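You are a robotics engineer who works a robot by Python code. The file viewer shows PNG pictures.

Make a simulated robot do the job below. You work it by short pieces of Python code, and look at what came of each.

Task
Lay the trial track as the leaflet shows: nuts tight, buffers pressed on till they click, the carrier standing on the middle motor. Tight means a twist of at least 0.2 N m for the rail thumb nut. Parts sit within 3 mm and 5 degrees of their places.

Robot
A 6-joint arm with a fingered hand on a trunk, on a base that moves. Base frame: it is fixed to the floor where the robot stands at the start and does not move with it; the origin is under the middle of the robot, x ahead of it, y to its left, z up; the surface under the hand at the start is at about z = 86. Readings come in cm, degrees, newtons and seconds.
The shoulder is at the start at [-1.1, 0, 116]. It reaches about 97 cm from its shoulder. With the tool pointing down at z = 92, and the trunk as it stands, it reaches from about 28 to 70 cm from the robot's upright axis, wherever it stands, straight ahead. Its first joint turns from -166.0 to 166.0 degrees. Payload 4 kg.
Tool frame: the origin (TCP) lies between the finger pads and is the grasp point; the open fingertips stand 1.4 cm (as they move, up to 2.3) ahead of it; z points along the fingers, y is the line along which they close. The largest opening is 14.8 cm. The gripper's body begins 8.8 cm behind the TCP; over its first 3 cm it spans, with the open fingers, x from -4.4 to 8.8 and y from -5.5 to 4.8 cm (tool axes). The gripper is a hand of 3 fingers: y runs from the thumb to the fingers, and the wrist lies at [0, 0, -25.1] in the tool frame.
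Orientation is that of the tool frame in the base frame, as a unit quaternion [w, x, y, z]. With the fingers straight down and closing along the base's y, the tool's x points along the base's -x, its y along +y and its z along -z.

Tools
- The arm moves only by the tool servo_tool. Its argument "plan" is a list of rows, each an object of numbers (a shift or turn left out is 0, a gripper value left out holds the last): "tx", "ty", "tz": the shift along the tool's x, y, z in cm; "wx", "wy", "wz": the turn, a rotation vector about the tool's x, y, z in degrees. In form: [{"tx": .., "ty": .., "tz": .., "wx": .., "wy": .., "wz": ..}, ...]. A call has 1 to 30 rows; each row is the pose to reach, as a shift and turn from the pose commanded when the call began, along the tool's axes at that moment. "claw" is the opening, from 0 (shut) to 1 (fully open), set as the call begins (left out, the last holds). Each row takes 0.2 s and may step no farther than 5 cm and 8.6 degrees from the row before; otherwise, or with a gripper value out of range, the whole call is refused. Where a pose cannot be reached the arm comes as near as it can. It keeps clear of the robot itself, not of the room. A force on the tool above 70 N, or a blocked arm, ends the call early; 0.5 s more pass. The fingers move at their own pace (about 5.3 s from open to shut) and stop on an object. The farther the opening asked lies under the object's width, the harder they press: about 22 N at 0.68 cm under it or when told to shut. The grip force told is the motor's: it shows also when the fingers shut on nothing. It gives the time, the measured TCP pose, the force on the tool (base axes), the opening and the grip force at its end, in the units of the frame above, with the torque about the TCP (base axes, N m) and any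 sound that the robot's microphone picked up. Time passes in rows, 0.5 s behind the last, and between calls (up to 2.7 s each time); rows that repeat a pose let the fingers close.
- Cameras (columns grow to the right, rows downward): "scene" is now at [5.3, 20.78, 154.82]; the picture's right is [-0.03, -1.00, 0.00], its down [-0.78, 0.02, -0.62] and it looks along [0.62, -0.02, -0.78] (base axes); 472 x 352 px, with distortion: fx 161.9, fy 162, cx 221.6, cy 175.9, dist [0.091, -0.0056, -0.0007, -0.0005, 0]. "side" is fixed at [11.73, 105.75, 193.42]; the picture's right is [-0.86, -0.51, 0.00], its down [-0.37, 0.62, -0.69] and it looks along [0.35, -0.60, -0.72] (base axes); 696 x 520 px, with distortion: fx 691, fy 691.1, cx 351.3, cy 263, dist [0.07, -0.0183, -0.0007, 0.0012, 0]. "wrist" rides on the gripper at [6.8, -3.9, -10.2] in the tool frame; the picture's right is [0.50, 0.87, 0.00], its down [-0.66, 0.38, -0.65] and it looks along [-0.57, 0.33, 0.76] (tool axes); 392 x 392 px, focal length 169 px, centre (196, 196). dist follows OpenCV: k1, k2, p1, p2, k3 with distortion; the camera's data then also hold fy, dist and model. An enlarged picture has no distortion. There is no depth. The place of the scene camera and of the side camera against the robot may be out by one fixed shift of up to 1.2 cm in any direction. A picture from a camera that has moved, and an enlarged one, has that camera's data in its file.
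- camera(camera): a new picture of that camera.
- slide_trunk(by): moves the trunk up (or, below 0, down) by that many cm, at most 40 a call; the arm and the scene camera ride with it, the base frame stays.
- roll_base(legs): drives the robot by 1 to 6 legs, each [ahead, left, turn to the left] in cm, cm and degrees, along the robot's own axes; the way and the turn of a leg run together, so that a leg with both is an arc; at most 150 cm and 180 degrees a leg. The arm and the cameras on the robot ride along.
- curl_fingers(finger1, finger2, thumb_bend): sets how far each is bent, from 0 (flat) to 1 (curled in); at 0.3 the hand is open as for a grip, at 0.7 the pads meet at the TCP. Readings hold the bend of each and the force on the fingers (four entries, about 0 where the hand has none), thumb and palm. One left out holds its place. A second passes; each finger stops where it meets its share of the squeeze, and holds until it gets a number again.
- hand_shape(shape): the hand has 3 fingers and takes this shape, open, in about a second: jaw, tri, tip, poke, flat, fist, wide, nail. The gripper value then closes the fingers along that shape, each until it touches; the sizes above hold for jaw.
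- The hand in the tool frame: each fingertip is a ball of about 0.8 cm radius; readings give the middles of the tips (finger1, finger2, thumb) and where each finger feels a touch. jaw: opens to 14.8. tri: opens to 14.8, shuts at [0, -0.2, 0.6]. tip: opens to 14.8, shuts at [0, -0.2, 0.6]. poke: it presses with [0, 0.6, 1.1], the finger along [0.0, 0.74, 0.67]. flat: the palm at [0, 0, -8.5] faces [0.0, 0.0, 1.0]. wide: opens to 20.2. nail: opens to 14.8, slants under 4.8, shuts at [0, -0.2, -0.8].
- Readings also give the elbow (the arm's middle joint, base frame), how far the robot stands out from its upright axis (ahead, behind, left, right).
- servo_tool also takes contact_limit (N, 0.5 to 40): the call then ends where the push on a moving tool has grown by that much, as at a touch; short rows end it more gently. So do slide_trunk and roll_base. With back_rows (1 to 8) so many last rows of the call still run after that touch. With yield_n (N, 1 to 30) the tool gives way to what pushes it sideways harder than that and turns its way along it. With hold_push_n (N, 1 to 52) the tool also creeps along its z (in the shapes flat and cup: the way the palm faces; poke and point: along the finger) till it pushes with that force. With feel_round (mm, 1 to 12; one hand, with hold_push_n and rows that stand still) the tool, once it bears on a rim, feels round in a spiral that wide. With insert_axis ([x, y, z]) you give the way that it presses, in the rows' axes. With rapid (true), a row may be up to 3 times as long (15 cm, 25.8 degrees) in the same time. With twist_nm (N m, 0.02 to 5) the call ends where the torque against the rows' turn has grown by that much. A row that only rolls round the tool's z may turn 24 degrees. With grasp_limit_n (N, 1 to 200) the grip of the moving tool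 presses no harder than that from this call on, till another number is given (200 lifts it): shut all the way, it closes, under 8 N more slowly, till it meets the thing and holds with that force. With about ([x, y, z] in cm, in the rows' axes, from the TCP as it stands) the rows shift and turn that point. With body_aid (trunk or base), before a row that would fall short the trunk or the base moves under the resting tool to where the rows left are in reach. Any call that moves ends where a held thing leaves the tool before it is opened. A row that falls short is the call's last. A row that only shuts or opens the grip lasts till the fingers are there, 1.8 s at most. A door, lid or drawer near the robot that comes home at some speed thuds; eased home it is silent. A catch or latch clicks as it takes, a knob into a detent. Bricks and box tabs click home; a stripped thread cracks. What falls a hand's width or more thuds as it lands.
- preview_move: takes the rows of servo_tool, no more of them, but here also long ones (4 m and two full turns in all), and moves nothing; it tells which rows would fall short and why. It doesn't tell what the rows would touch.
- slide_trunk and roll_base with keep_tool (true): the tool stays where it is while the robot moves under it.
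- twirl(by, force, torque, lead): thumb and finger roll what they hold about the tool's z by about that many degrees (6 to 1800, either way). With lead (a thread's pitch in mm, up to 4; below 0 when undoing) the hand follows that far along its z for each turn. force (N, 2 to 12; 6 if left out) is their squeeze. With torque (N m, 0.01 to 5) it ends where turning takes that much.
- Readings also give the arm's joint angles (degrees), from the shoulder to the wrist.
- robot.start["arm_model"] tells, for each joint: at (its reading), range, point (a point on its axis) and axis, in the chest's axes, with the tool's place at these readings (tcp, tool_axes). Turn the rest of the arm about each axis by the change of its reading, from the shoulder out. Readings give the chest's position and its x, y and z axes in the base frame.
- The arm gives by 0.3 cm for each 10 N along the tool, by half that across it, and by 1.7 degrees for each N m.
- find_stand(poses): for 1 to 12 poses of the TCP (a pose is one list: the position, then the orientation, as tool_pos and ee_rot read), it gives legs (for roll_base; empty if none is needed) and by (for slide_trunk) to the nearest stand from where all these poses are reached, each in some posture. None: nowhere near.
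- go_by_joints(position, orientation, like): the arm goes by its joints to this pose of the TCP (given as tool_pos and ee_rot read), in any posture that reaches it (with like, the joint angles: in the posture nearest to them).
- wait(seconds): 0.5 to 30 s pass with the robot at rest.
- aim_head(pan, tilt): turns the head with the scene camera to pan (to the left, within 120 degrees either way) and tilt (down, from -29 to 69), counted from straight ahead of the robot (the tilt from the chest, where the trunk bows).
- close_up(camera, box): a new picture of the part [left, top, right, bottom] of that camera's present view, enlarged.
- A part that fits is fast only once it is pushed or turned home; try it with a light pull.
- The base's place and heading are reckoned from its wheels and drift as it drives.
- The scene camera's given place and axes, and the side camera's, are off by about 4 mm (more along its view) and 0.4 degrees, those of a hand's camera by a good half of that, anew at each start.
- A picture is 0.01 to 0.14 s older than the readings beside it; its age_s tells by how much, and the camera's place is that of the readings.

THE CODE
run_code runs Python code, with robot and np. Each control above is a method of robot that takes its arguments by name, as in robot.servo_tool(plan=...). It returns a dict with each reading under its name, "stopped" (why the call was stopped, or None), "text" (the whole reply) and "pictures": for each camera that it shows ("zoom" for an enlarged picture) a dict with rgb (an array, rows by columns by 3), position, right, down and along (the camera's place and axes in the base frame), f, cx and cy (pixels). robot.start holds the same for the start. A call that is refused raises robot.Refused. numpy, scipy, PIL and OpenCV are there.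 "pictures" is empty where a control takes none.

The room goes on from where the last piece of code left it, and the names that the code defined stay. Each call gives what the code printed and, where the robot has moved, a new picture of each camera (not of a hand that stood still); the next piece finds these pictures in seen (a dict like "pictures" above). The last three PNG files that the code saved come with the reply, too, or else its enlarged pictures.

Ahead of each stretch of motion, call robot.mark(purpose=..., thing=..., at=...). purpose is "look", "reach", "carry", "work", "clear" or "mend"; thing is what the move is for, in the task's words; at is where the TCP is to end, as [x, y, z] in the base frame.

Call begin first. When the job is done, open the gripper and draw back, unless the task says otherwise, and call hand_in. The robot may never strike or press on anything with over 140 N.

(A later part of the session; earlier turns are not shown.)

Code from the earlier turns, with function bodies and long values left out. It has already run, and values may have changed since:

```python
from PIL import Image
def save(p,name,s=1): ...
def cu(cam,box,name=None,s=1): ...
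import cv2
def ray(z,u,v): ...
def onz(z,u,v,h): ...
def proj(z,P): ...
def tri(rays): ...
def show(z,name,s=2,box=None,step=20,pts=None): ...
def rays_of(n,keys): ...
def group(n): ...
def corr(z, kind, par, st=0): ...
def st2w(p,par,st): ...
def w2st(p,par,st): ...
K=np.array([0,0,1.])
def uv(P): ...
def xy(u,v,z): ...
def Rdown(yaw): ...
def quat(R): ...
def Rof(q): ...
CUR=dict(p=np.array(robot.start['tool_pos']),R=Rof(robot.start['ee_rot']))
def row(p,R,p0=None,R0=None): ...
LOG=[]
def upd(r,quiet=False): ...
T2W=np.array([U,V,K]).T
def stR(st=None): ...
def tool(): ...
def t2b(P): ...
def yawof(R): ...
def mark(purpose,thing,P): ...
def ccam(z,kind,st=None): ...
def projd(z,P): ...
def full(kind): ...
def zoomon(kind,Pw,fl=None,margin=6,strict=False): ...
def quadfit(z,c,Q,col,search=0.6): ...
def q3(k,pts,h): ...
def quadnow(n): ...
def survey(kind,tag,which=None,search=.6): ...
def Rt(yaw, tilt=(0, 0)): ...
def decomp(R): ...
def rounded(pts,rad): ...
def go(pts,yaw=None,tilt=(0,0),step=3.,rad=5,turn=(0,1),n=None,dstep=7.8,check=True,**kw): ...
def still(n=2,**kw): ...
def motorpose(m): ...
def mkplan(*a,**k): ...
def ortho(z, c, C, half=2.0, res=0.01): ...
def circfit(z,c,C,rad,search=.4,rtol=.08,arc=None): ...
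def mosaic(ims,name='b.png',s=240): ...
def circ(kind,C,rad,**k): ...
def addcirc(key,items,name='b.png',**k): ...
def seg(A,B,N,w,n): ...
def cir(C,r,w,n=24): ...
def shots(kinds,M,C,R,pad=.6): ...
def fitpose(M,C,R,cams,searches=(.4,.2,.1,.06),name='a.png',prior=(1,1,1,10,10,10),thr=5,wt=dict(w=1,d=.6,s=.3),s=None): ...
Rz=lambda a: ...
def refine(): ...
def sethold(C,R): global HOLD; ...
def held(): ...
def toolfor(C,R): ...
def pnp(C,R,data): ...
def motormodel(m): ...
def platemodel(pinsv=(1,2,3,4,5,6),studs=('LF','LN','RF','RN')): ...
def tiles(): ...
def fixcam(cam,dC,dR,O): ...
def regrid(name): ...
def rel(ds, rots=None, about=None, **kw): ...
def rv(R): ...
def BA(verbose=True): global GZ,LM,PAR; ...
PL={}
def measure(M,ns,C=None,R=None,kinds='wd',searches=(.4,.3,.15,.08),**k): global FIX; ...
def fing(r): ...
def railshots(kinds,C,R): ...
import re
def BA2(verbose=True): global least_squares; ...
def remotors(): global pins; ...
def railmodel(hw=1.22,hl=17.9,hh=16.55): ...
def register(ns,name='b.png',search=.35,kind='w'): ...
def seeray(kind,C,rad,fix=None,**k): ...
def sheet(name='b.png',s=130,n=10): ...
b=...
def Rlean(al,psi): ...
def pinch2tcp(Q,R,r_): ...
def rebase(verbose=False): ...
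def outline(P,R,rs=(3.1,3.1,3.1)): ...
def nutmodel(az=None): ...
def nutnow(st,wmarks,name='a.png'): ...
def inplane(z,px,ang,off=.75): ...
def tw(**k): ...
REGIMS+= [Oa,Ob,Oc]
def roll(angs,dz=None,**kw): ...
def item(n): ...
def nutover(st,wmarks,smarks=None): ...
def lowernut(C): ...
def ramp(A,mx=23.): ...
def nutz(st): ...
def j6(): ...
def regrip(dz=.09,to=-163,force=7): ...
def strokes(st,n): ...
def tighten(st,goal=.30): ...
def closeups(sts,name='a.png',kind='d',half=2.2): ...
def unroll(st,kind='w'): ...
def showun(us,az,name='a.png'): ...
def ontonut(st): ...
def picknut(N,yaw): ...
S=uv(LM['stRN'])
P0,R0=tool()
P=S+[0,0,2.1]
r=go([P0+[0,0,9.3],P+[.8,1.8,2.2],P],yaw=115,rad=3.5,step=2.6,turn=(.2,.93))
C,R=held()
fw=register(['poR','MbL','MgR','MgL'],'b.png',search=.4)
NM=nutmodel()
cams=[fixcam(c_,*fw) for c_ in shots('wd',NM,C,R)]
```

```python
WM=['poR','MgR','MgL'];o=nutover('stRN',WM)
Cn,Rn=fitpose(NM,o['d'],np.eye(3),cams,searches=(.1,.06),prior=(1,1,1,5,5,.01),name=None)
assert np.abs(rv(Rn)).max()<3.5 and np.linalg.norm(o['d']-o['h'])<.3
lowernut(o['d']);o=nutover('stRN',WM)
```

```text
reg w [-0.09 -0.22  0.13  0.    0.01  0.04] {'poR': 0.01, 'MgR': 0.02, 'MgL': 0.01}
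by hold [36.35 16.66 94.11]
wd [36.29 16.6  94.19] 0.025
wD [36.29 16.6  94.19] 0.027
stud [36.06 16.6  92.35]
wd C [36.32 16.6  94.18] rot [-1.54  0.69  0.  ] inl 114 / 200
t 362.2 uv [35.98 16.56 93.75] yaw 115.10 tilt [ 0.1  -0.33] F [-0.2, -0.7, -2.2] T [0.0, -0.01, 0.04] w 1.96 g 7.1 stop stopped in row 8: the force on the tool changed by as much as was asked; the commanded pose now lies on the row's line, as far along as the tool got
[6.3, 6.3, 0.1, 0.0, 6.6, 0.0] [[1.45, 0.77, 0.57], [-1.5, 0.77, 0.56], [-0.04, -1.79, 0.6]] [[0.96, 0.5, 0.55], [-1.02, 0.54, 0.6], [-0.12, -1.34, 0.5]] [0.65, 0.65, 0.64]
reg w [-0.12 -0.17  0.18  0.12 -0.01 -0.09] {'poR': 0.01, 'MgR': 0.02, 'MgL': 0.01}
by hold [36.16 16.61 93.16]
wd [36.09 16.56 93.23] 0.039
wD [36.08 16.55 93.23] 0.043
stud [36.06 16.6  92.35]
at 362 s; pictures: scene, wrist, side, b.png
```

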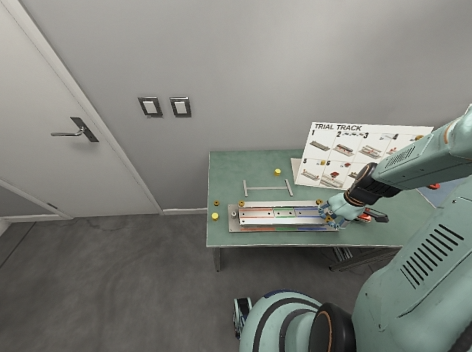

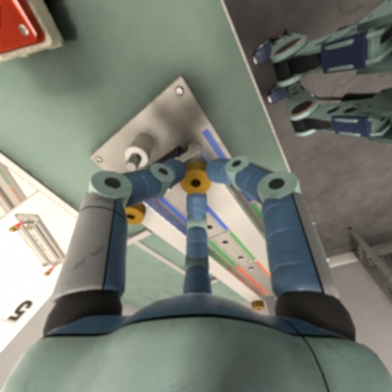

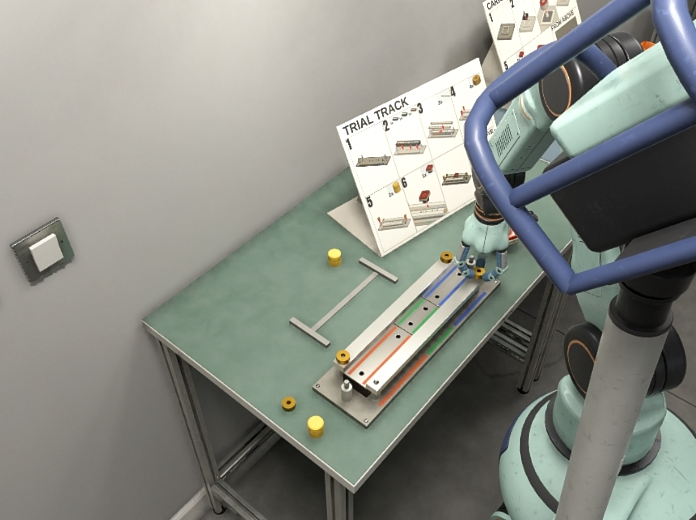

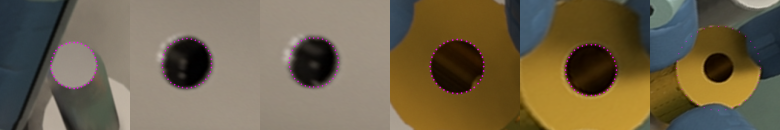

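```python
def nutz(st):
    S=uv(LM[st]);refine();P0,R0=tool();C=P0+R0@[0,0,.4];A,_,Oi=circ('w',C,.425,search=.4,rtol=.02);REGIMS.append(Oi)
    E=R0.T@(T2W.T@ccam(full('w'),'w')['position']-P0);A=R0.T@(A-P0);cen=np.mean(CUR['r']['fingertips'],0)*[1,1,0]+[.05,0,0]
    Q,e=tri([(E,(A-E)/np.linalg.norm(A-E)),(cen,K)])
    o,d=seeray('d',[S[0],S[1],P0[2]-.5],.425,search=.35,rtol=.01);Qd,ed=tri([(o,d),(S,K)])
    print('   nut top below TCP %.2f (miss %.2f); side: top %.2f (miss %.2f); j6 %.0f'%(Q[2],2*e[0],Qd[2],2*ed[0],j6()));return Q[2]
def regrip(dz=.085,to=-163,force=7):
    r=upd(robot.servo_tool(plan=[dict(tx=0.)],claw=.2),True);assert max(r['finger forces'])<2,r['finger forces']
    a=ramp(to-j6());r=upd(robot.servo_tool(plan=[dict(wz=float(x)) for x in a]+[dict(wz=float(a[-1]),tz=dz)]),True);assert r['stopped'] is None,r['stopped']
    r=still(1,claw=0,grasp_limit_n=force);assert 1.65<r['width']<2.4
    return r
nutz('stRN')
mark('work','rail thumb nut',tool()[0]-[0,0,.55])
r=roll(ramp(163-j6()),hold_push_n=2,twist_nm=.12);fing(r);nutz('stRN')
assert r['stopped'] is None
r=strokes('stRN',4)
```

```text
nut top below TCP 0.43 (miss 0.06); side: top 93.25 (miss 0.02); j6 -153
t 365.7 uv [35.93 16.44 93.38] yaw 158.89 tilt [ 0.22 -0.27] F [0.2, -0.2, 2.8] T [0.02, 0.02, 0.02] w 2.05 g 7.0 stop None
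[6.5, 7.1, 0.1, 0.1, 7.4, 0.0] [[1.45, 0.77, 0.57], [-1.45, 0.87, 0.47], [0.08, -1.74, 0.48]] [[0.96, 0.49, 0.58], [-1.03, 0.53, 0.49], [-0.15, -1.24, 0.57]] [0.65, 0.66, 0.64]
   nut top below TCP 0.08 (miss 0.12); side: top 93.13 (miss 0.01); j6 163
t 371.9 uv [35.87 16.39 93.26] yaw 124.30 tilt [ 0.26 -0.02] F [-0.5, -3.6, 0.4] T [-0.03, -0.03, -0.01] w 1.85 g 6.3 stop None
t 375.6 uv [35.91 16.31 93.18] yaw 157.71 tilt [ 0.16 -0.02] F [-1.6, -2.8, -0.2] T [-0.07, -0.03, 0.03] w 2.03 g 6.7 stop None
[6.2, 6.1, 0.0, 0.0, 6.8, 0.0] [[1.52, 0.84, 0.52], [-1.47, 0.93, 0.51], [0.0, -1.69, 0.63]] [[0.82, 0.58, 0.52], [-1.03, 0.62, 0.47], [-0.18, -1.28, 0.59]] [0.66, 0.65, 0.64]
   nut top below TCP -0.07 (miss 0.14); side: top 93.03 (miss 0.01); j6 164
t 381.8 uv [35.89 16.51 93.18] yaw 124.64 tilt [ 0.3  -0.13] F [2.1, -0.4, 0.5] T [-0.02, -0.03, -0.02] w 1.96 g 5.3 stop None
t 385.5 uv [35.86 16.5  93.2 ] yaw 157.71 tilt [0.41 0.04] F [3.0, 0.3, 0.3] T [0.01, -0.01, 0.02] w 1.76 g 6.9 stop None
[5.7, 9.3, 0.0, 0.0, 8.9, 0.0] [[1.47, 0.81, 0.59], [-1.46, 0.86, 0.57], [0.04, -1.78, 0.74]] [[0.92, 0.61, 0.52], [-1.05, 0.75, 0.78], [0.15, -1.25, 0.71]] [0.65, 0.65, 0.65]
   nut top below TCP 0.22 (miss 0.09); side: top 92.91 (miss 0.03); j6 163
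t 391.5 uv [35.83 16.52 93.16] yaw 123.83 tilt [0.11 0.04] F [2.3, -0.6, 0.4] T [0.03, -0.02, 0.0] w 2.06 g 6.7 stop None
t 395.1 uv [35.72 16.47 93.08] yaw 158.12 tilt [0.09 0.07] F [-0.9, -0.2, 0.5] T [0.04, -0.02, 0.01] w 1.9 g 7.3 stop None
[5.0, 8.5, 0.0, 0.1, 7.7, 0.0] [[1.43, 0.81, 0.51], [-1.44, 0.89, 0.54], [0.03, -1.87, 0.68]] [[1.05, 0.33, 0.68], [-1.1, 0.51, 0.69], [0.02, -1.33, 0.61]] [0.66, 0.66, 0.65]
   nut top below TCP 0.13 (miss 0.18); side: top 92.79 (miss 0.01); j6 163
t 402.1 uv [36.04 16.57 93.16] yaw 124.19 tilt [ 0.55 -0.15] F [5.9, 1.3, 1.0] T [0.04, -0.18, -0.03] w 1.79 g 7.2 stop None
t 403.6 uv [35.91 16.3  93.17] yaw 47.71 tilt [ 0.6  -0.41] F [1.2, 1.0, 0.7] T [0.0, 0.0, -0.05] w 1.64 g 6.8 stop stopped in row 6: the torque grew by the amount asked; the commanded pose is now the measured one
[6.6, 11.2, 0.0, 0.0, 4.3, 0.0] [[1.7, 0.2, 0.5], [-1.54, 0.7, 0.92], [-0.01, -1.56, 0.5]] [[1.23, 0.16, 0.49], [-1.05, 0.52, 0.93], [-0.11, -1.13, 0.46]] [0.66, 0.64, 0.64]
   nut top below TCP -0.11 (miss 0.29); side: top 92.60 (miss 0.24); j6 -87
at 404 s; pictures: scene, wrist, side, b.png
```

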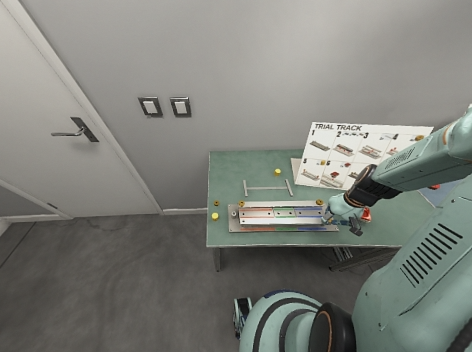

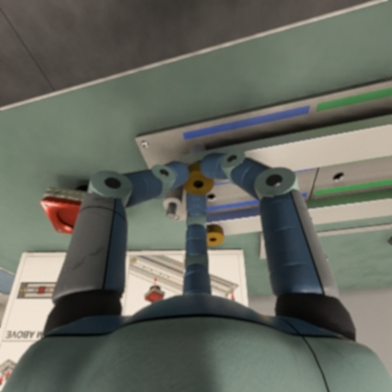

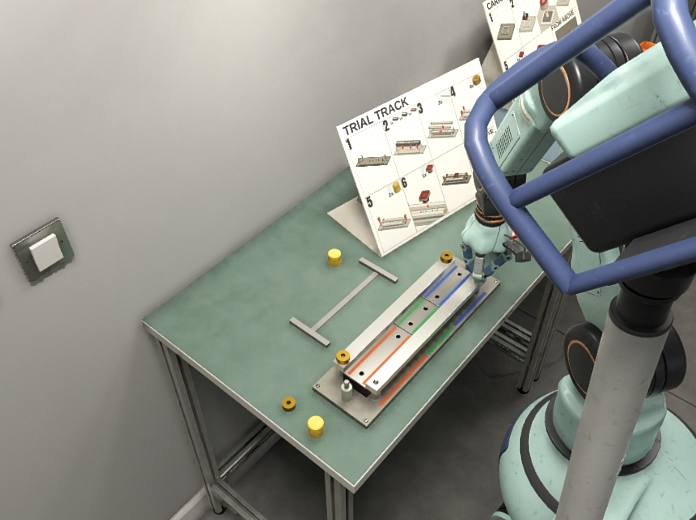

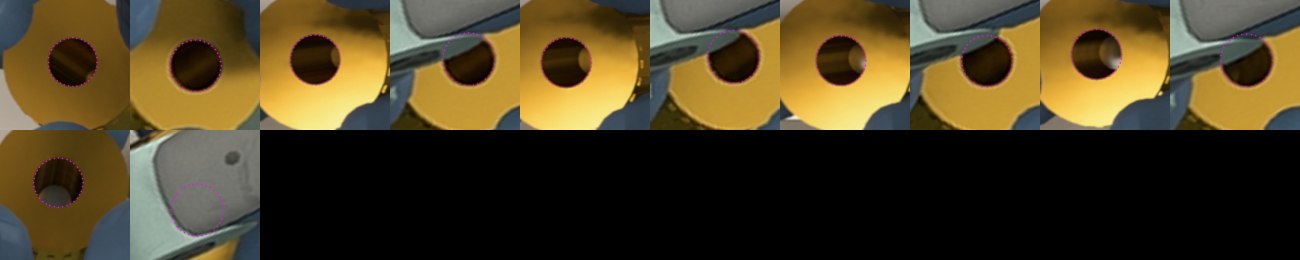

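```python
r=still(1,claw=.2);fing(r)
def truetool(marks):
    refine();dC,Rp,O=register(marks,'b.png',search=.45);REGIMS.clear();P=tool()[0]-dC;print('true TCP',P,'off',P-S);return P
P=truetool(['poR','MbL','MbR']);nutz('stRN');REGIMS.clear()
```

```text
t 404.9 uv [35.89 16.27 93.15] yaw 47.61 tilt [ 0.56 -0.52] F [0.1, -0.7, 0.3] T [0.0, 0.01, -0.01] w 2.96 g 0.1 stop None
[0.1, 0.0, 0.1, 0.1, 0.0, 0.1] [[2.01, 1.15, 0.56], [-2.09, 1.26, 0.67], [-0.02, -2.15, 0.59]] None [0.62, 0.62, 0.62]
reg w [-0.05 -0.13 -0.01 -0.06 -0.03  0.03] {'poR': 0.02, 'MbL': 0.26, 'MbR': 0.11}
true TCP [35.94 16.4  93.16] off [-0.12 -0.2   0.81]
   nut top below TCP 0.29 (miss 0.15); side: top 92.31 (miss 0.05); j6 -86
at 405 s; pictures: scene, wrist, side, b.png
```

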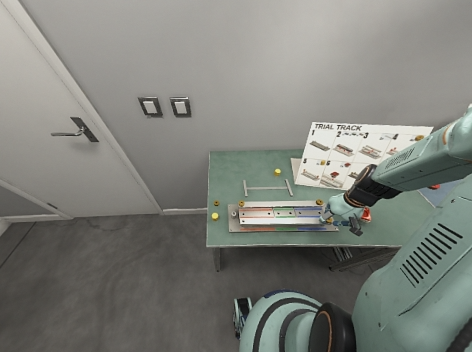

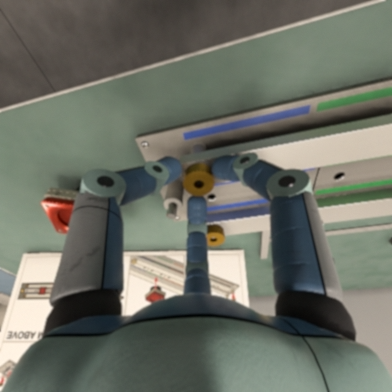

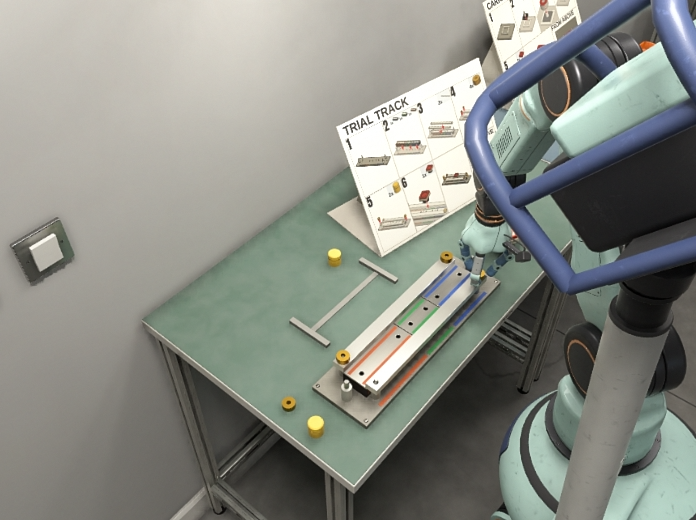

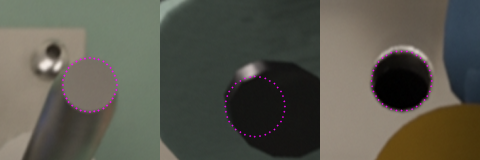

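```python
a=np.arange(1,8)/7
r=rel([[.1*x,.16*x,.03*x] for x in a],[[0,0,56*x] for x in a])
r=still(1,claw=0,grasp_limit_n=7);fing(r)
r=roll(ramp(163-j6(),18),twist_nm=.1);fing(r);nutz('stRN');sheet()
```

```text
t 406.6 uv [35.93 16.49 93.26] yaw 103.25 tilt [0.67 0.14] F [0.3, 0.1, 0.2] T [0.0, 0.01, -0.01] w 2.94 g 0.0 stop None
t 407.9 uv [35.87 16.36 93.23] yaw 103.25 tilt [0.67 0.14] F [0.6, -0.4, -0.5] T [-0.04, -0.02, 0.03] w 1.94 g 4.5 stop None
[4.0, 4.8, 0.0, 0.1, 5.1, 0.0] [[1.49, 0.91, 0.67], [-1.51, 0.88, 0.58], [0.01, -1.82, 0.59]] [[0.89, 0.67, 0.5], [-1.03, 0.57, 0.51], [-0.1, -1.26, 0.58]] [0.65, 0.65, 0.65]
t 410.9 uv [35.96 16.3  93.16] yaw -74.23 tilt [ 0.36 -0.04] F [0.3, -0.7, 0.6] T [0.06, -0.01, 0.11] w 1.87 g 7.0 stop stopped in row 12: the torque grew by the amount asked; the commanded pose is now the measured one
[4.8, 8.1, 0.0, 0.0, 9.3, 0.0] [[1.38, 0.76, 0.5], [-1.31, 1.13, 0.65], [-0.07, -1.71, 0.6]] [[1.02, 0.51, 0.47], [-0.9, 0.69, 0.65], [-0.04, -1.28, 0.78]] [0.66, 0.65, 0.65]
   nut top below TCP 0.60 (miss 0.17); side: top 92.77 (miss 0.02); j6 35
at 411 s; pictures: scene, wrist, side, b.png
```

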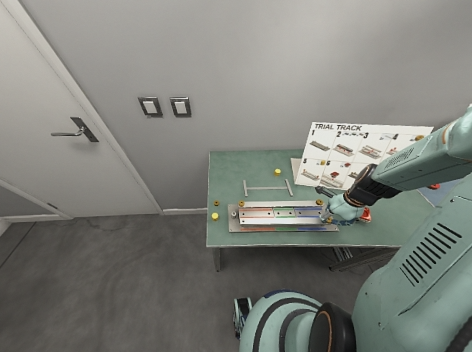

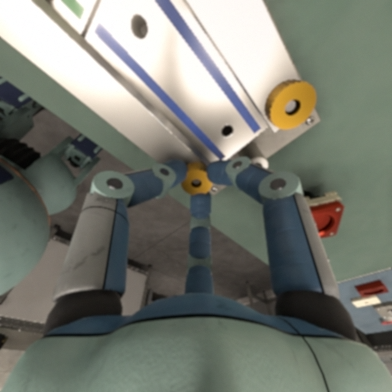

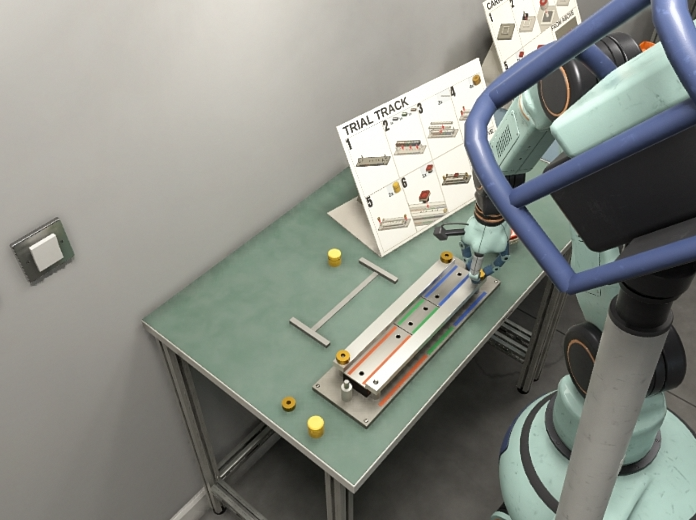

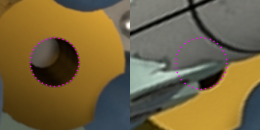

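```python
def tighten(st,goal=.34,mx=88):
    r=still(3,claw=0,grasp_limit_n=200);T=r['wrist_torque'][2];j=j6()
    r=roll(np.arange(4,min(mx,166-j6())+.1,4.),twist_nm=round(max(.05,goal-T),2));fing(r);print('turned',j6()-j);nutz(st);sheet();print(r['text'].splitlines()[-2:]);return r
r=tighten('stRN');show(zoomon('w',[xy(*S)]),'a.png',1.5,step=0)
```

```text
t 411.5 uv [35.97 16.27 93.12] yaw -74.23 tilt [ 0.36 -0.04] F [1.4, -1.8, 0.3] T [0.02, 0.01, 0.15] w 1.87 g 22.1 stop None
t 413.2 uv [36.08 16.3  93.17] yaw -87.64 tilt [0.1  0.13] F [-0.6, -2.4, 0.0] T [0.07, -0.01, 0.28] w 1.87 g 22.4 stop stopped in row 5: the torque grew by the amount asked; the commanded pose is now the measured one
[17.0, 22.3, 0.1, 0.1, 26.6, 0.0] [[1.4, 0.82, 0.48], [-1.26, 1.0, 0.55], [-0.07, -1.71, 0.6]] [[0.99, 0.52, 0.5], [-0.9, 0.6, 0.52], [0.11, -1.3, 0.53]] [0.67, 0.66, 0.65]
turned 13.200000000000003
   nut top below TCP 0.25 (miss 0.22); side: top 92.73 (miss 0.02); j6 48
['head pan, tilt: [-1.5, 51.5]', 'stopped in row 5: the torque grew by the amount asked; the commanded pose is now the measured one']
at 413 s; pictures: scene, wrist, side, b.png, a.png
```

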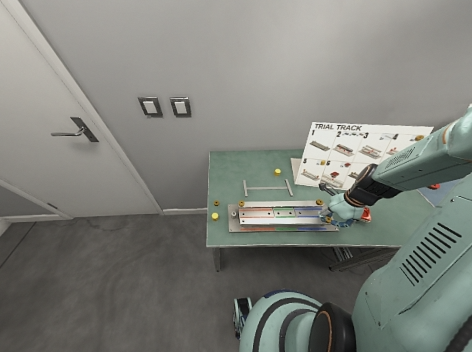

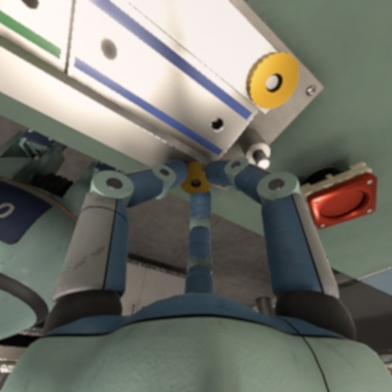

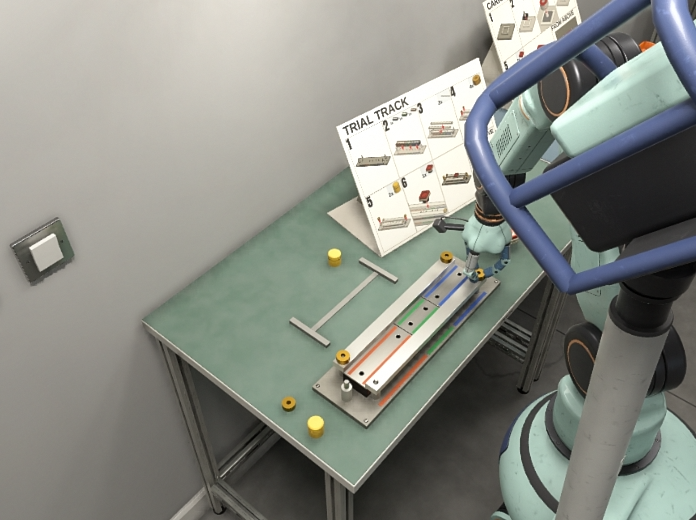

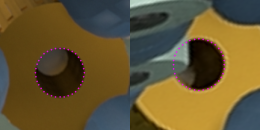

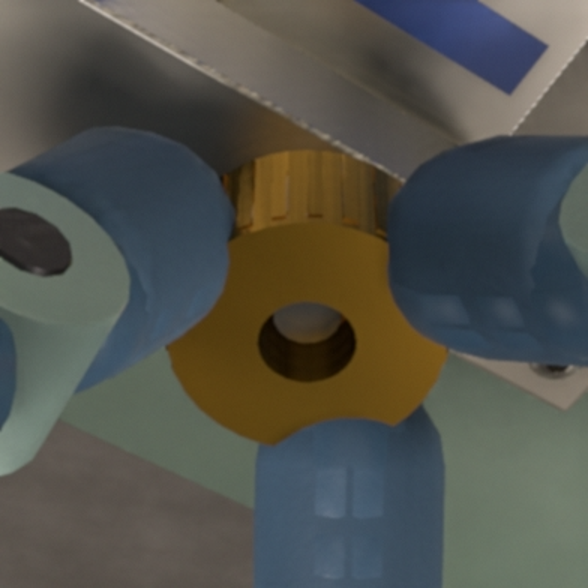

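```python
keys=set(k for l in LOG for k in l)-set(robot.start);print(keys)
for l in LOG:
    if re.search('sound|heard|click|crack|thud',l['text']): print(l['time_s'],[x for x in l['text'].splitlines() if re.search('sound|heard|click|crack|thud',x)])
```

```text
{'stopped in row 15', 'stopped in row 8', 'stopped in row 5', 'stopped in row 4', 'fingers rolled', 'stopped in row 12', 'stopped in row 7', 'stopped in row 10', 'stopped in row 14', 'mean force', 'strokes', 'touch', 'stopped in row 9', "joints allow a turn about the tool's z of", 'stopped in row 16', 'stopped in row 6'}
at 413 s; pictures: none, as the robot has not moved
```

```python
P0=tool()[0];mark('clear','rail thumb nut',P0+[0,0,3])
r=still(1,claw=.26);assert max(r['finger forces'])<1.5
N=uv(LM['nD']);mark('reach','rail thumb nut',N+[0,0,.4])
r=go([P0+[0,0,3.8],[N[0],N[1],96.8],[N[0],N[1],89.4]],yaw=90,rad=4,step=2.8,turn=(.03,.93),dstep=8.3)
def picknut(N):
    refine();Ns,_,Oi=circ('w',N,.425,rtol=.02,search=.5);mosaic([Oi]);P0,R0=tool();d=Ns-P0-R0@[.08,.06,0];h=P0[2]-87.55;print('d',d);assert np.hypot(*d[:2])<.6
    zs=list(np.arange(.4,h-.6,.4))+list(h+np.array([-.45,-.2,0,.2,.4,.6]))
    r=rel([[d[0],d[1],-z] for z in zs],contact_limit=2.5);assert tool()[0][2]<87.95
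    r=still(1,claw=0,grasp_limit_n=7);fing(r);assert 1.7<r['width']<2.4
    refine();Ns=circ('w',N,.425,rtol=.02)[0];sethold(Ns,np.eye(3))
picknut(N)
S=uv(LM['stLN']);P0,R0=tool();P=S+[0,0,2.1]
mark('carry','rail thumb nut',S+[0,0,1.3])
r=go([P0+[0,0,9],P+[.3,.3,2.0],P],yaw=152,rad=3.5,step=2.2,turn=(.2,.93));fing(r);print(r['joint angles'])
show(full('w'),'a.png',2,step=0)
```

```text
t 414.5 uv [35.88 16.37 93.16] yaw -88.21 tilt [0.1  0.13] F [0.5, 0.0, -0.7] T [0.0, 0.0, -0.03] w 3.94 g 0.0 stop None
t 420.4 uv [47.39 60.98 89.24] yaw 90.17 tilt [-0.11 -0.01] F [0.5, 0.5, 0.3] T [-0.03, -0.01, -0.01] w 3.85 g 0.1 stop None
d [ 0.09 -0.29 -2.1 ]
t 422.4 uv [47.56 60.49 87.5 ] yaw 90.17 tilt [-0.12  0.1 ] F [0.4, -0.9, 0.3] T [0.02, 0.05, 0.0] w 3.85 g 0.2 stop stopped in row 8: the force on the tool changed by as much as was asked; the commanded pose now lies on the row's line, as far along as the tool got
t 423.8 uv [47.55 60.48 87.49] yaw 90.17 tilt [-0.12  0.1 ] F [-0.7, 0.5, -0.3] T [0.0, 0.0, 0.03] w 2.0 g 6.7 stop None
[7.2, 5.2, 0.1, 0.1, 6.4, 0.1] [[1.49, 0.88, 0.57], [-1.54, 0.9, 0.58], [-0.01, -1.64, 0.48]] [[1.04, 0.67, 0.78], [-0.98, 0.87, 0.59], [0.12, -1.07, 0.61]] [0.65, 0.65, 0.65]
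in hand [0.19 0.18 0.35]
t 426.9 uv [36.02 49.86 94.52] yaw 151.77 tilt [ 0.02 -0.41] F [-1.0, -0.1, -0.6] T [0.0, -0.01, 0.02] w 1.97 g 7.1 stop None
[7.2, 5.1, 0.1, 0.0, 6.0, 0.0] [[1.49, 0.88, 0.57], [-1.46, 1.03, 0.43], [-0.01, -1.64, 0.48]] [[0.96, 0.64, 0.55], [-0.95, 0.83, 0.53], [0.1, -1.09, 0.63]] [0.65, 0.65, 0.65]
[-19.7, 17.2, 0.0, 133.6, -4.7, 24.6, -127.7]
at 427 s; pictures: scene, wrist, side, b.png, a.png
```

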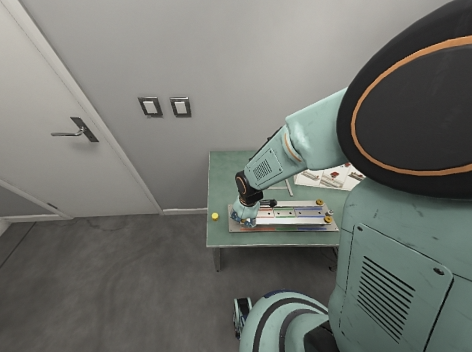

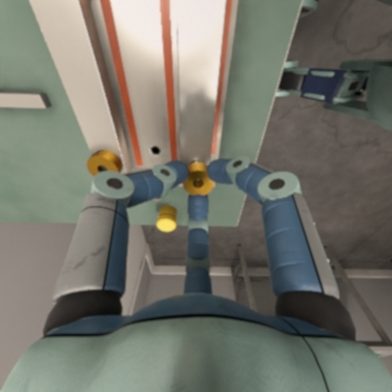

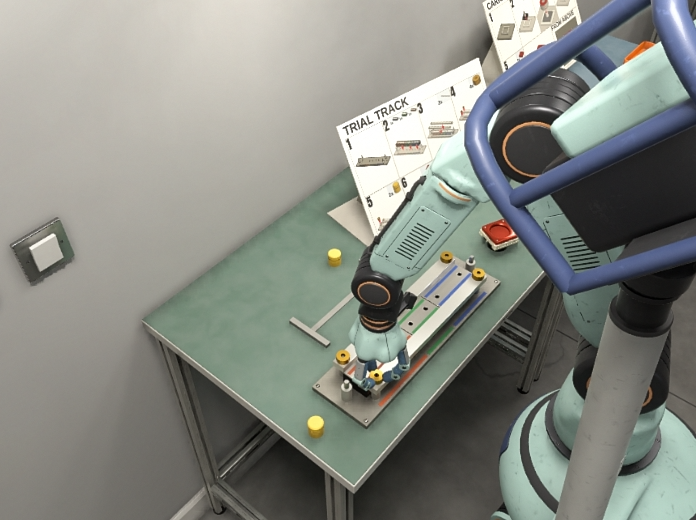

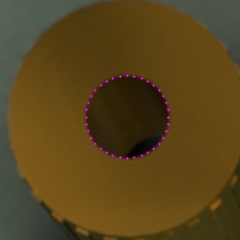

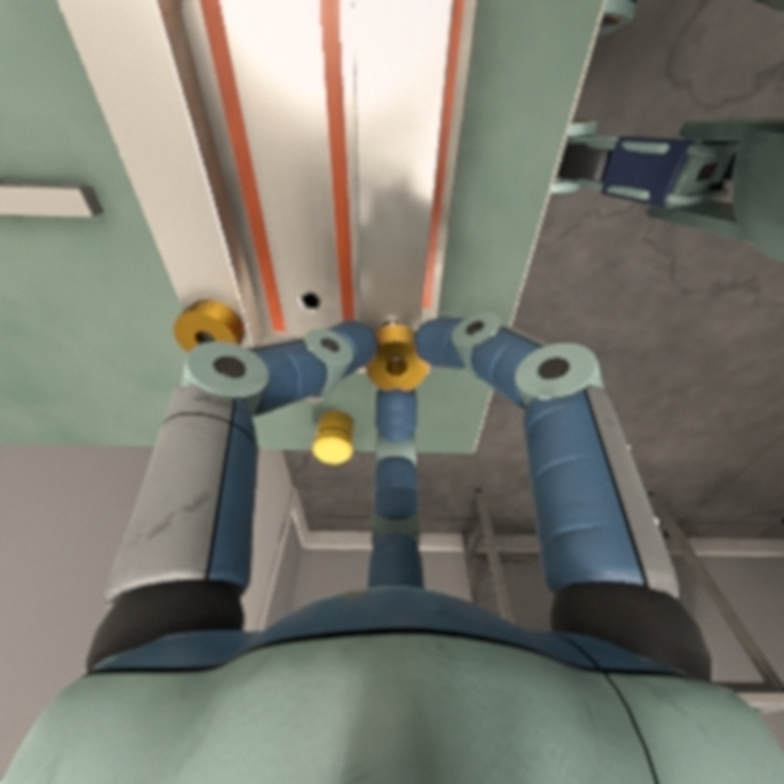

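```python
for n in('LF','RF','RN'): PL['N'+n]=(uv(LM['st'+n])+[0,0,.36],1.225,None)
WM=['MoL','NLF'];o=nutover('stLN',WM)
fw=register(WM,None);REGIMS.clear();cams=[fixcam(c_,*fw) for c_ in shots('wd',NM,o['d'],np.eye(3))]
Cn,Rn=fitpose(NM,o['d'],np.eye(3),cams,searches=(.1,.06),prior=(1,1,1,5,5,.01))
```

```text
reg w [-0.06  0.07  0.    0.   -0.    0.02] {'MoL': 0.0, 'NLF': 0.0}
by hold [35.94 49.81 94.23]
wd [35.92 49.94 94.04] 0.008
wD [35.93 49.94 94.04] 0.002
stud [36.14 49.73 92.35]
reg w [-0.06  0.07  0.    0.   -0.    0.02] {'MoL': 0.0, 'NLF': 0.0}
wd C [35.92 49.95 94.05] rot [ 0.73 -1.44  0.  ] inl 146 / 200
at 427 s; pictures: b.png, a.png
```

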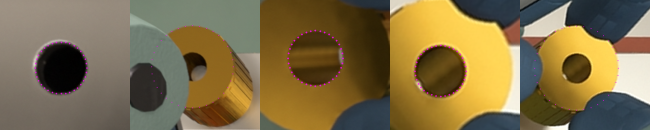

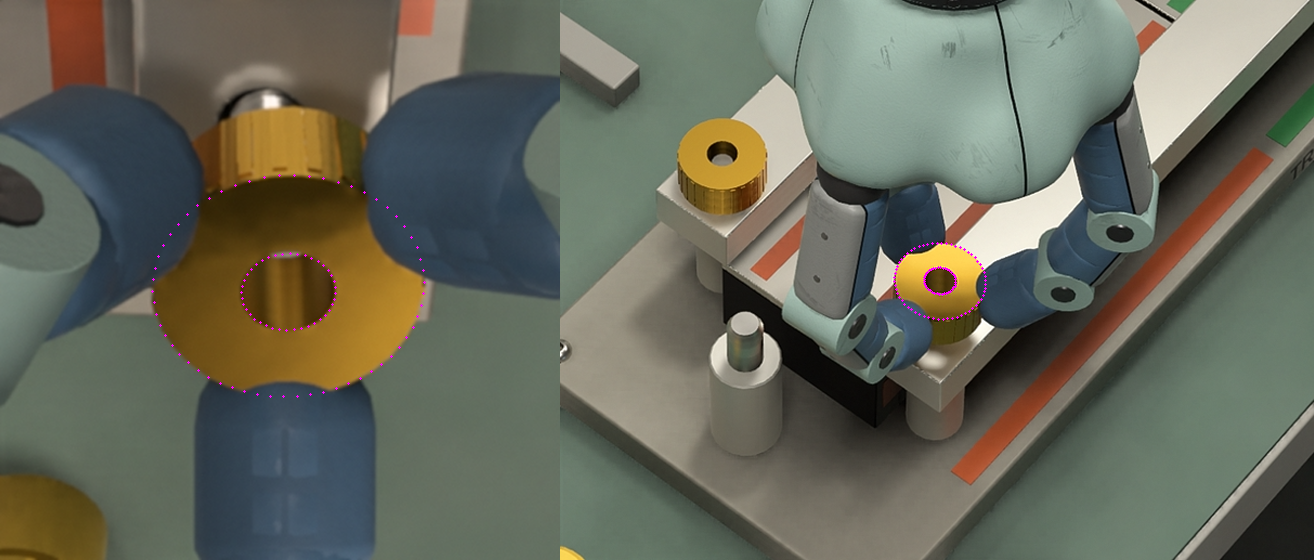

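```python
lowernut(o['d']);o=nutover('stLN',WM)
assert np.hypot(*(o['d']-S)[:2])<.09 and o['d'][2]<93.36
mark('work','rail thumb nut',tool()[0]-[0,0,.55])
r=roll(ramp(163-j6()),hold_push_n=1.5,twist_nm=.12);fing(r);b=nutz('stLN')
assert r['stopped'] is None
top=93.15
for i in range(4):
    zest=(tool()[0][2]+top+b)/2;want=max(top+.3,93.17);print('zest %.2f want %.2f'%(zest,want))
    regrip(dz=float(np.clip(zest-want,-.15,.18)))
    r=roll(ramp(163-j6()),twist_nm=.1);fing(r);b=nutz('stLN');top-=.113
    if r['stopped'] or abs(r['wrist_torque'][2])>.12 or np.linalg.norm(r['wrist_force'])>9: break
sheet()
```

```text
t 428.5 uv [36.29 49.65 93.88] yaw 151.77 tilt [ 0.02 -0.41] F [-1.0, -0.2, 1.8] T [0.0, 0.01, -0.01] w 2.0 g 7.6 stop stopped in row 6: the force on the tool changed by as much as was asked; the commanded pose now lies on the row's line, as far along as the tool got
[7.7, 5.9, 0.1, 0.0, 6.6, 0.0] [[1.49, 0.88, 0.57], [-1.49, 0.94, 0.53], [-0.01, -1.64, 0.48]] [[1.0, 0.6, 0.54], [-1.02, 0.75, 0.48], [0.11, -1.13, 0.43]] [0.65, 0.65, 0.65]
reg w [ 0.01 -0.03  0.06 -0.01 -0.02  0.01] {'MoL': 0.0, 'NLF': 0.0}
by hold [36.28 49.69 93.54]
wd [36.28 49.72 93.49] 0.0
wD [36.29 49.73 93.49] 0.006
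stud [36.14 49.73 92.35]
Traceback (most recent call last):
  File "code102", line 2, in <module>
    assert np.hypot(*(o['d']-S)[:2])<.09 and o['d'][2]<93.36
           ^^^^^^^^^^^^^^^^^^^^^^^^^^^^^^^^^^^^^^^^^^^^^^^^^
AssertionError
at 428 s; pictures: scene, wrist, side, b.png
```

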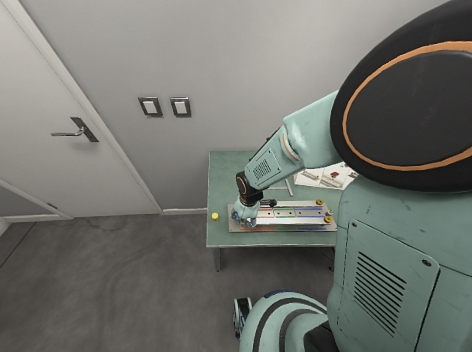

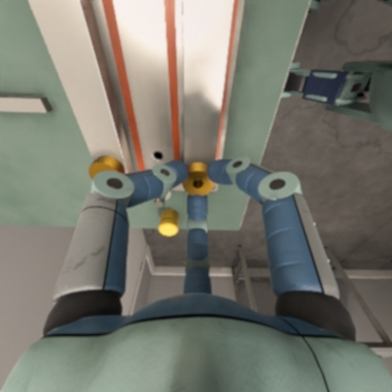

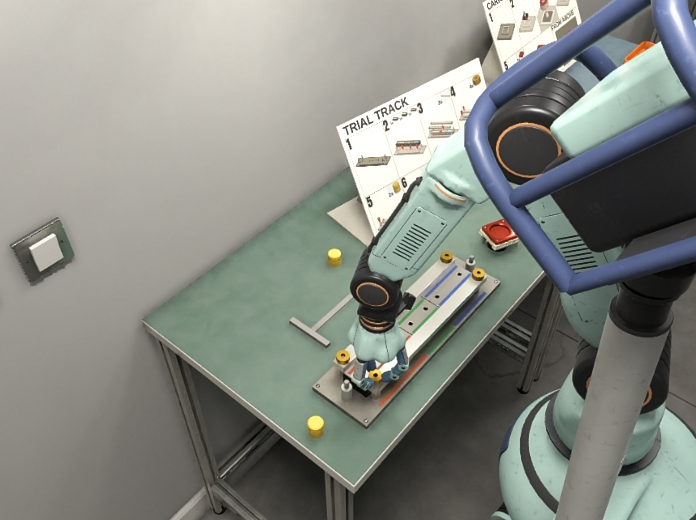

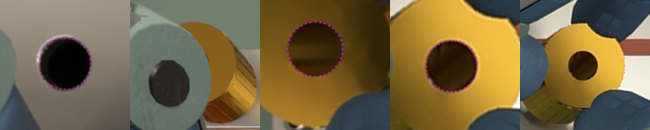

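```python
r=rel([[-.07,0,.05],[-.14,0,.03]]+[[-.14,0,-z] for z in(.1,.25,.4,.55,.7)],contact_limit=3);fing(r)
o=nutover('stLN',WM)
assert np.hypot(*(o['d']-S)[:2])<.09 and o['d'][2]<93.36
def rundown():
    global r
    mark('work','rail thumb nut',tool()[0]-[0,0,.55])
    r=roll(ramp(163-j6()),hold_push_n=1.5,twist_nm=.12);fing(r);b=nutz('stLN')
    assert r['stopped'] is None
    top=93.15
    for i in range(4):
        zest=(tool()[0][2]+top+b)/2;want=max(top+.3,93.17);print('zest %.2f want %.2f'%(zest,want))
        regrip(dz=float(np.clip(zest-want,-.15,.18)))
        r=roll(ramp(163-j6()),twist_nm=.1);fing(r);b=nutz('stLN');top-=.113
        if r['stopped'] or abs(r['wrist_torque'][2])>.12 or np.linalg.norm(r['wrist_force'])>9: break
    sheet()
rundown()
```

```text
t 430.2 uv [36.08 49.68 93.56] yaw 151.77 tilt [ 0.18 -0.44] F [-0.8, 0.2, -0.4] T [0.02, 0.02, -0.04] w 2.05 g 7.3 stop stopped in row 6: the force on the tool changed by as much as was asked; the commanded pose now lies on the row's line, as far along as the tool got
[7.4, 5.3, 0.0, 0.1, 6.1, 0.0] [[1.49, 0.88, 0.57], [-1.49, 0.94, 0.53], [-0.01, -1.64, 0.48]] [[1.02, 0.57, 0.62], [-0.99, 0.77, 0.48], [0.08, -1.07, 0.51]] [0.65, 0.65, 0.65]
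reg w [-0.08 -0.06  0.01 -0.02 -0.01  0.01] {'MoL': 0.01, 'NLF': 0.0}
by hold [36.1  49.72 93.24]
wd [36.1  49.72 93.23] 0.002
wD [36.1  49.72 93.23] 0.0
stud [36.14 49.73 92.35]
t 433.5 uv [36.12 49.62 93.45] yaw -139.01 tilt [ 0.47 -0.05] F [0.1, -0.2, 1.8] T [0.01, 0.01, 0.0] w 1.94 g 6.6 stop None
[8.1, 5.2, 0.0, 0.1, 6.2, 0.0] [[1.32, 0.85, 0.6], [-1.6, 0.91, 0.49], [-0.01, -1.63, 0.55]] [[0.97, 0.7, 0.63], [-0.99, 0.71, 0.56], [0.09, -1.17, 0.65]] [0.65, 0.65, 0.65]
   nut top below TCP 0.24 (miss 0.05); side: top 93.11 (miss 0.04); j6 163
zest 93.42 want 93.45
t 439.3 uv [36.15 49.65 93.38] yaw -173.43 tilt [ 0.46 -0.34] F [-0.7, -0.1, 0.1] T [-0.02, -0.02, 0.0] w 2.05 g 6.8 stop None
t 443.0 uv [36.1  49.72 93.36] yaw -138.60 tilt [ 0.18 -0.18] F [-1.4, 1.5, 0.8] T [0.02, -0.02, 0.0] w 2.01 g 5.5 stop None
[4.6, 4.9, 0.0, 0.0, 5.4, 0.0] [[1.5, 0.91, 0.63], [-1.65, 0.89, 0.66], [-0.04, -1.65, 0.52]] [[1.12, 0.5, 0.52], [-1.09, 0.63, 0.61], [0.12, -1.05, 0.63]] [0.65, 0.65, 0.65]
   nut top below TCP 0.38 (miss 0.01); side: top 93.00 (miss 0.04); j6 163
zest 93.39 want 93.34
t 449.0 uv [36.2  49.51 93.38] yaw -173.43 tilt [ 0.41 -0.02] F [-0.3, 0.0, 0.0] T [-0.01, 0.0, -0.02] w 1.8 g 5.0 stop None
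t 453.0 uv [36.11 49.61 93.24] yaw -139.36 tilt [ 0.32 -0.12] F [0.5, -0.5, -0.1] T [-0.02, -0.01, 0.01] w 2.04 g 5.1 stop None
[4.9, 4.5, 0.0, 0.1, 3.7, 0.1] [[1.5, 0.82, 0.61], [-1.67, 0.86, 0.67], [0.02, -1.75, 0.47]] [[1.02, 0.65, 0.59], [-1.23, 0.49, 0.62], [-0.1, -1.08, 0.5]] [0.65, 0.64, 0.64]
   nut top below TCP 0.12 (miss 0.00); side: top 92.86 (miss 0.04); j6 163
zest 93.14 want 93.22
t 459.5 uv [36.05 49.73 93.59] yaw -173.91 tilt [0.48 0.07] F [-1.9, -0.6, 0.1] T [0.03, 0.01, -0.03] w 1.86 g 4.6 stop None
t 463.6 uv [36.03 49.61 93.38] yaw -139.52 tilt [ 0.18 -0.19] F [-1.4, -0.2, 0.1] T [0.03, 0.0, 0.0] w 1.94 g 4.9 stop None
[4.8, 5.2, 0.0, 0.1, 3.1, 0.0] [[1.48, 0.91, 0.6], [-1.49, 0.78, 0.58], [0.04, -1.66, 0.64]] [[0.98, 0.73, 0.59], [-0.97, 0.43, 0.63], [-0.18, -1.11, 0.65]] [0.65, 0.65, 0.64]
   nut top below TCP 0.60 (miss 0.05); side: top 92.76 (miss 0.04); j6 163
zest 93.39 want 93.17
t 470.0 uv [36.1  49.55 93.24] yaw -173.26 tilt [ 0.37 -0.27] F [0.0, 0.2, -0.3] T [0.02, -0.02, -0.02] w 2.11 g 4.1 stop None
t 473.7 uv [36.13 49.61 93.34] yaw -112.23 tilt [0.35 0.08] F [-2.8, -2.4, 0.5] T [-0.01, 0.02, 0.09] w 2.01 g 6.2 stop stopped in row 15: the torque grew by the amount asked; the commanded pose is now the measured one
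[3.3, 7.5, 0.0, 0.1, 5.6, 0.0] [[1.34, 1.0, 0.49], [-1.5, 0.99, 0.62], [0.01, -1.63, 0.43]] [[0.91, 0.64, 0.61], [-1.1, 0.57, 0.52], [0.04, -0.99, 0.6]] [0.66, 0.65, 0.64]
   nut top below TCP 0.76 (miss 0.16); side: top 92.69 (miss 0.04); j6 136
at 474 s; pictures: scene, wrist, side, b.png
```

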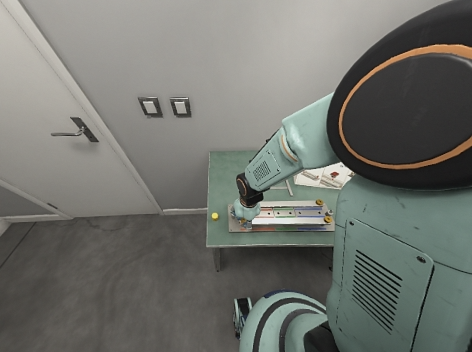

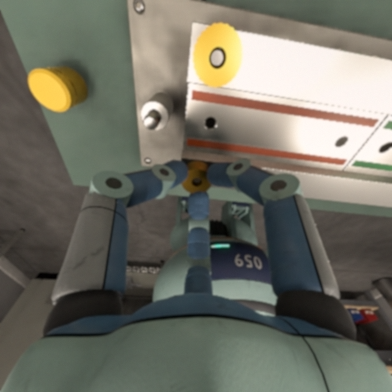

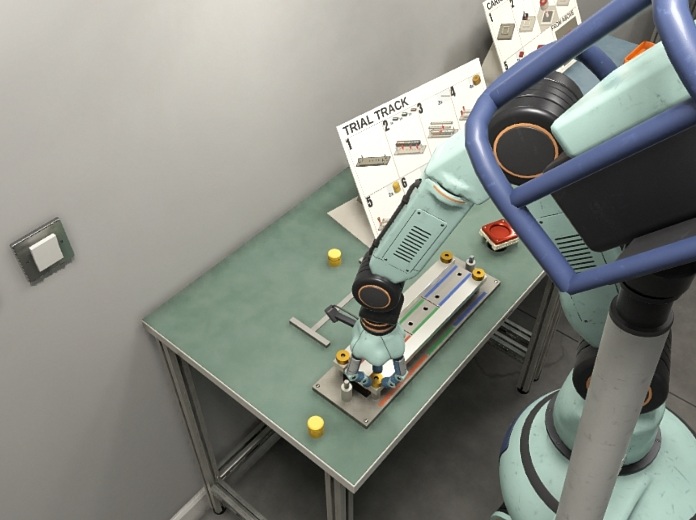

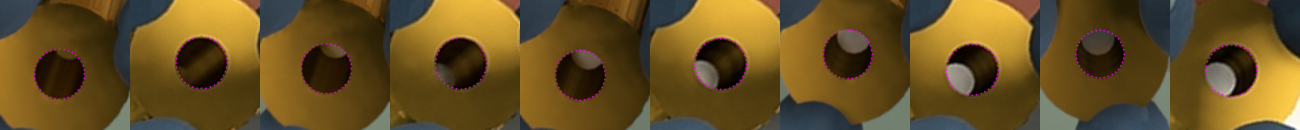

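```python
r=upd(robot.servo_tool(plan=[dict(tz=.15)]*3,claw=0,grasp_limit_n=200));fing(r);T=r['wrist_torque'][2];j=j6()
r=roll(np.arange(3,168-j6(),3.),twist_nm=round(max(.05,.33-T),2));fing(r);print('turned',j6()-j);nutz('stLN');sheet();print(r['text'].splitlines()[-2:])
show(zoomon('w',[xy(*S)]),'a.png',1.5,step=0)
```

```text
t 474.4 uv [35.92 49.67 93.27] yaw -112.23 tilt [0.35 0.08] F [-1.7, -2.3, 2.8] T [0.01, -0.04, 0.11] w 2.06 g 21.7 stop None
[17.5, 19.8, 0.0, 0.0, 21.7, 0.1] [[1.17, 0.91, 0.42], [-1.36, 0.89, 0.55], [0.01, -1.63, 0.43]] [[0.78, 0.57, 0.51], [-0.97, 0.57, 0.5], [0.03, -1.22, 0.52]] [0.67, 0.66, 0.64]
t 477.8 uv [35.95 49.5  93.32] yaw -132.39 tilt [-0.06 -0.22] F [-3.3, 0.2, 0.0] T [-0.01, -0.02, 0.3] w 2.14 g 21.9 stop stopped in row 8: the torque grew by the amount asked; the commanded pose is now the measured one
[16.8, 20.9, 0.0, 0.0, 26.0, 0.1] [[1.36, 0.75, 0.47], [-1.36, 0.89, 0.55], [-0.02, -1.78, 0.48]] [[0.96, 0.39, 0.42], [-0.89, 0.64, 0.55], [0.05, -1.34, 0.53]] [0.66, 0.67, 0.64]
turned 20.599999999999994
   nut top below TCP 0.49 (miss 0.16); side: top 92.68 (miss 0.04); j6 156
['head pan, tilt: [-1.5, 51.5]', 'stopped in row 8: the torque grew by the amount asked; the commanded pose is now the measured one']
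at 478 s; pictures: scene, wrist, side, b.png, a.png
```

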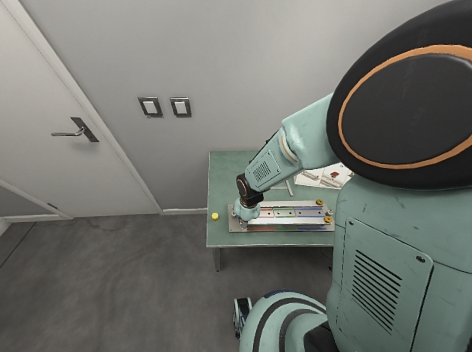

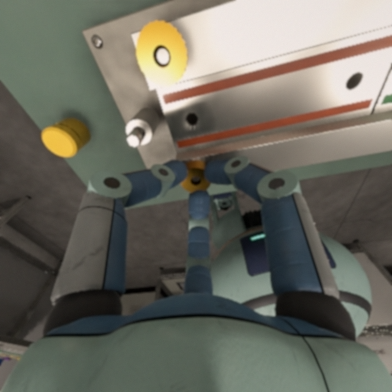

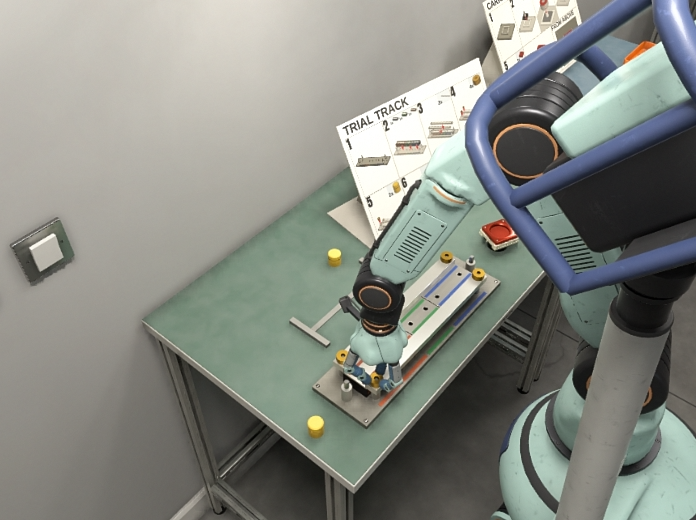

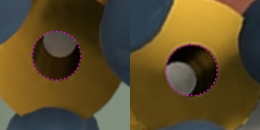

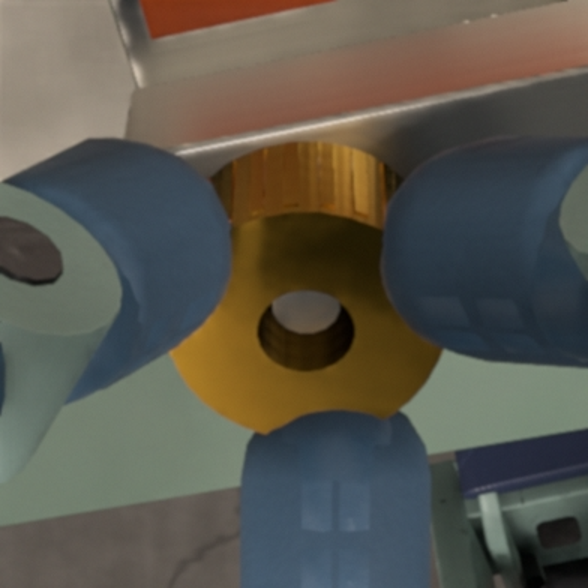

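```python
PL['NLN']=(uv(LM['stLN'])+[0,0,.35],1.225,None)
P0=tool()[0];mark('clear','rail thumb nut',P0+[0,0,3])
r=still(1,claw=.30);assert max(r['finger forces'])<1.5
N=uv(LM['uA']);mark('reach','buffer',N-[0,0,.2])
r=go([P0+[0,0,3],[N[0],N[1],96],[N[0],N[1],91.3]],yaw=-115,rad=2.5,step=2.2,turn=(.0,.6))
refine();cams=shots('wd',cir([0,0,0],1.6,None)+cir([0,0,-2.9],1.6,None),N,np.eye(3))
def bufmodel(C,cams,rt=1.2,ro=1.4,hc=.2,H=2.9):
    out=[]
    for k,z,c in cams:
        e=T2W.T@c['position']-C;e[2]=0;e/=np.linalg.norm(e)
        out.append([m for m in cir([0,0,0],rt,None,60) if m[1]@e>-.1 or m[1]@e<-.95]+[m for m in cir([0,0,-hc],ro,None,72) if m[1]@e>-.6]+[m for m in cir([0,0,-H],ro,None,72) if m[1]@e>.3])
    return out
def overlay(cams,Ms,C,R=np.eye(3),name='a.png'):
    out=[]
    for (k,z,c),M in zip(cams,Ms):
        p=proj(c,(np.array([m[0] for m in M])@R.T+C)@T2W.T);m=(p.min(0)+p.max(0))/2;h=(p.max(0)-p.min(0)).max()*.75
        O=np.array(Image.fromarray(np.asarray(z['rgb']).astype(np.uint8)).transform((500,500),Image.EXTENT,(m[0]+.5-h,m[1]+.5-h,m[0]+.5+h,m[1]+.5+h),Image.BICUBIC))
        for q in (p-m+h)*250/h-.5: cv2.circle(O,(int(round(q[0])),int(round(q[1]))),1,(255,0,255),-1)
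        out.append(O)
    Image.fromarray(np.hstack(out)).save(name)
Ms=bufmodel(N,cams)
for i in(0,1):
    C,R=fitpose(Ms[i],N,np.eye(3),cams[i:i+1],prior=(1,1,.01,.01,.01,.01),name=None);overlay(cams[i:i+1],Ms[i:i+1],C,name='ab'[i]+'.png')
```

```text
t 478.9 uv [36.05 49.62 93.39] yaw -132.75 tilt [ 0.19 -0.17] F [0.3, 0.4, 0.8] T [-0.01, 0.02, 0.01] w 4.65 g 0.1 stop None
t 481.4 uv [40.07 61.4  91.06] yaw -114.99 tilt [-0.13 -0.1 ] F [-0.3, 1.0, 0.4] T [0.01, 0.01, 0.01] w 4.64 g 0.1 stop None
w C [40.2  61.57 88.91] rot [ 0. -0. -0.] inl 69 / 118
d C [40.14 61.49 88.9 ] rot [0. 0. 0.] inl 95 / 118
at 481 s; pictures: scene, wrist, side, a.png, b.png
```

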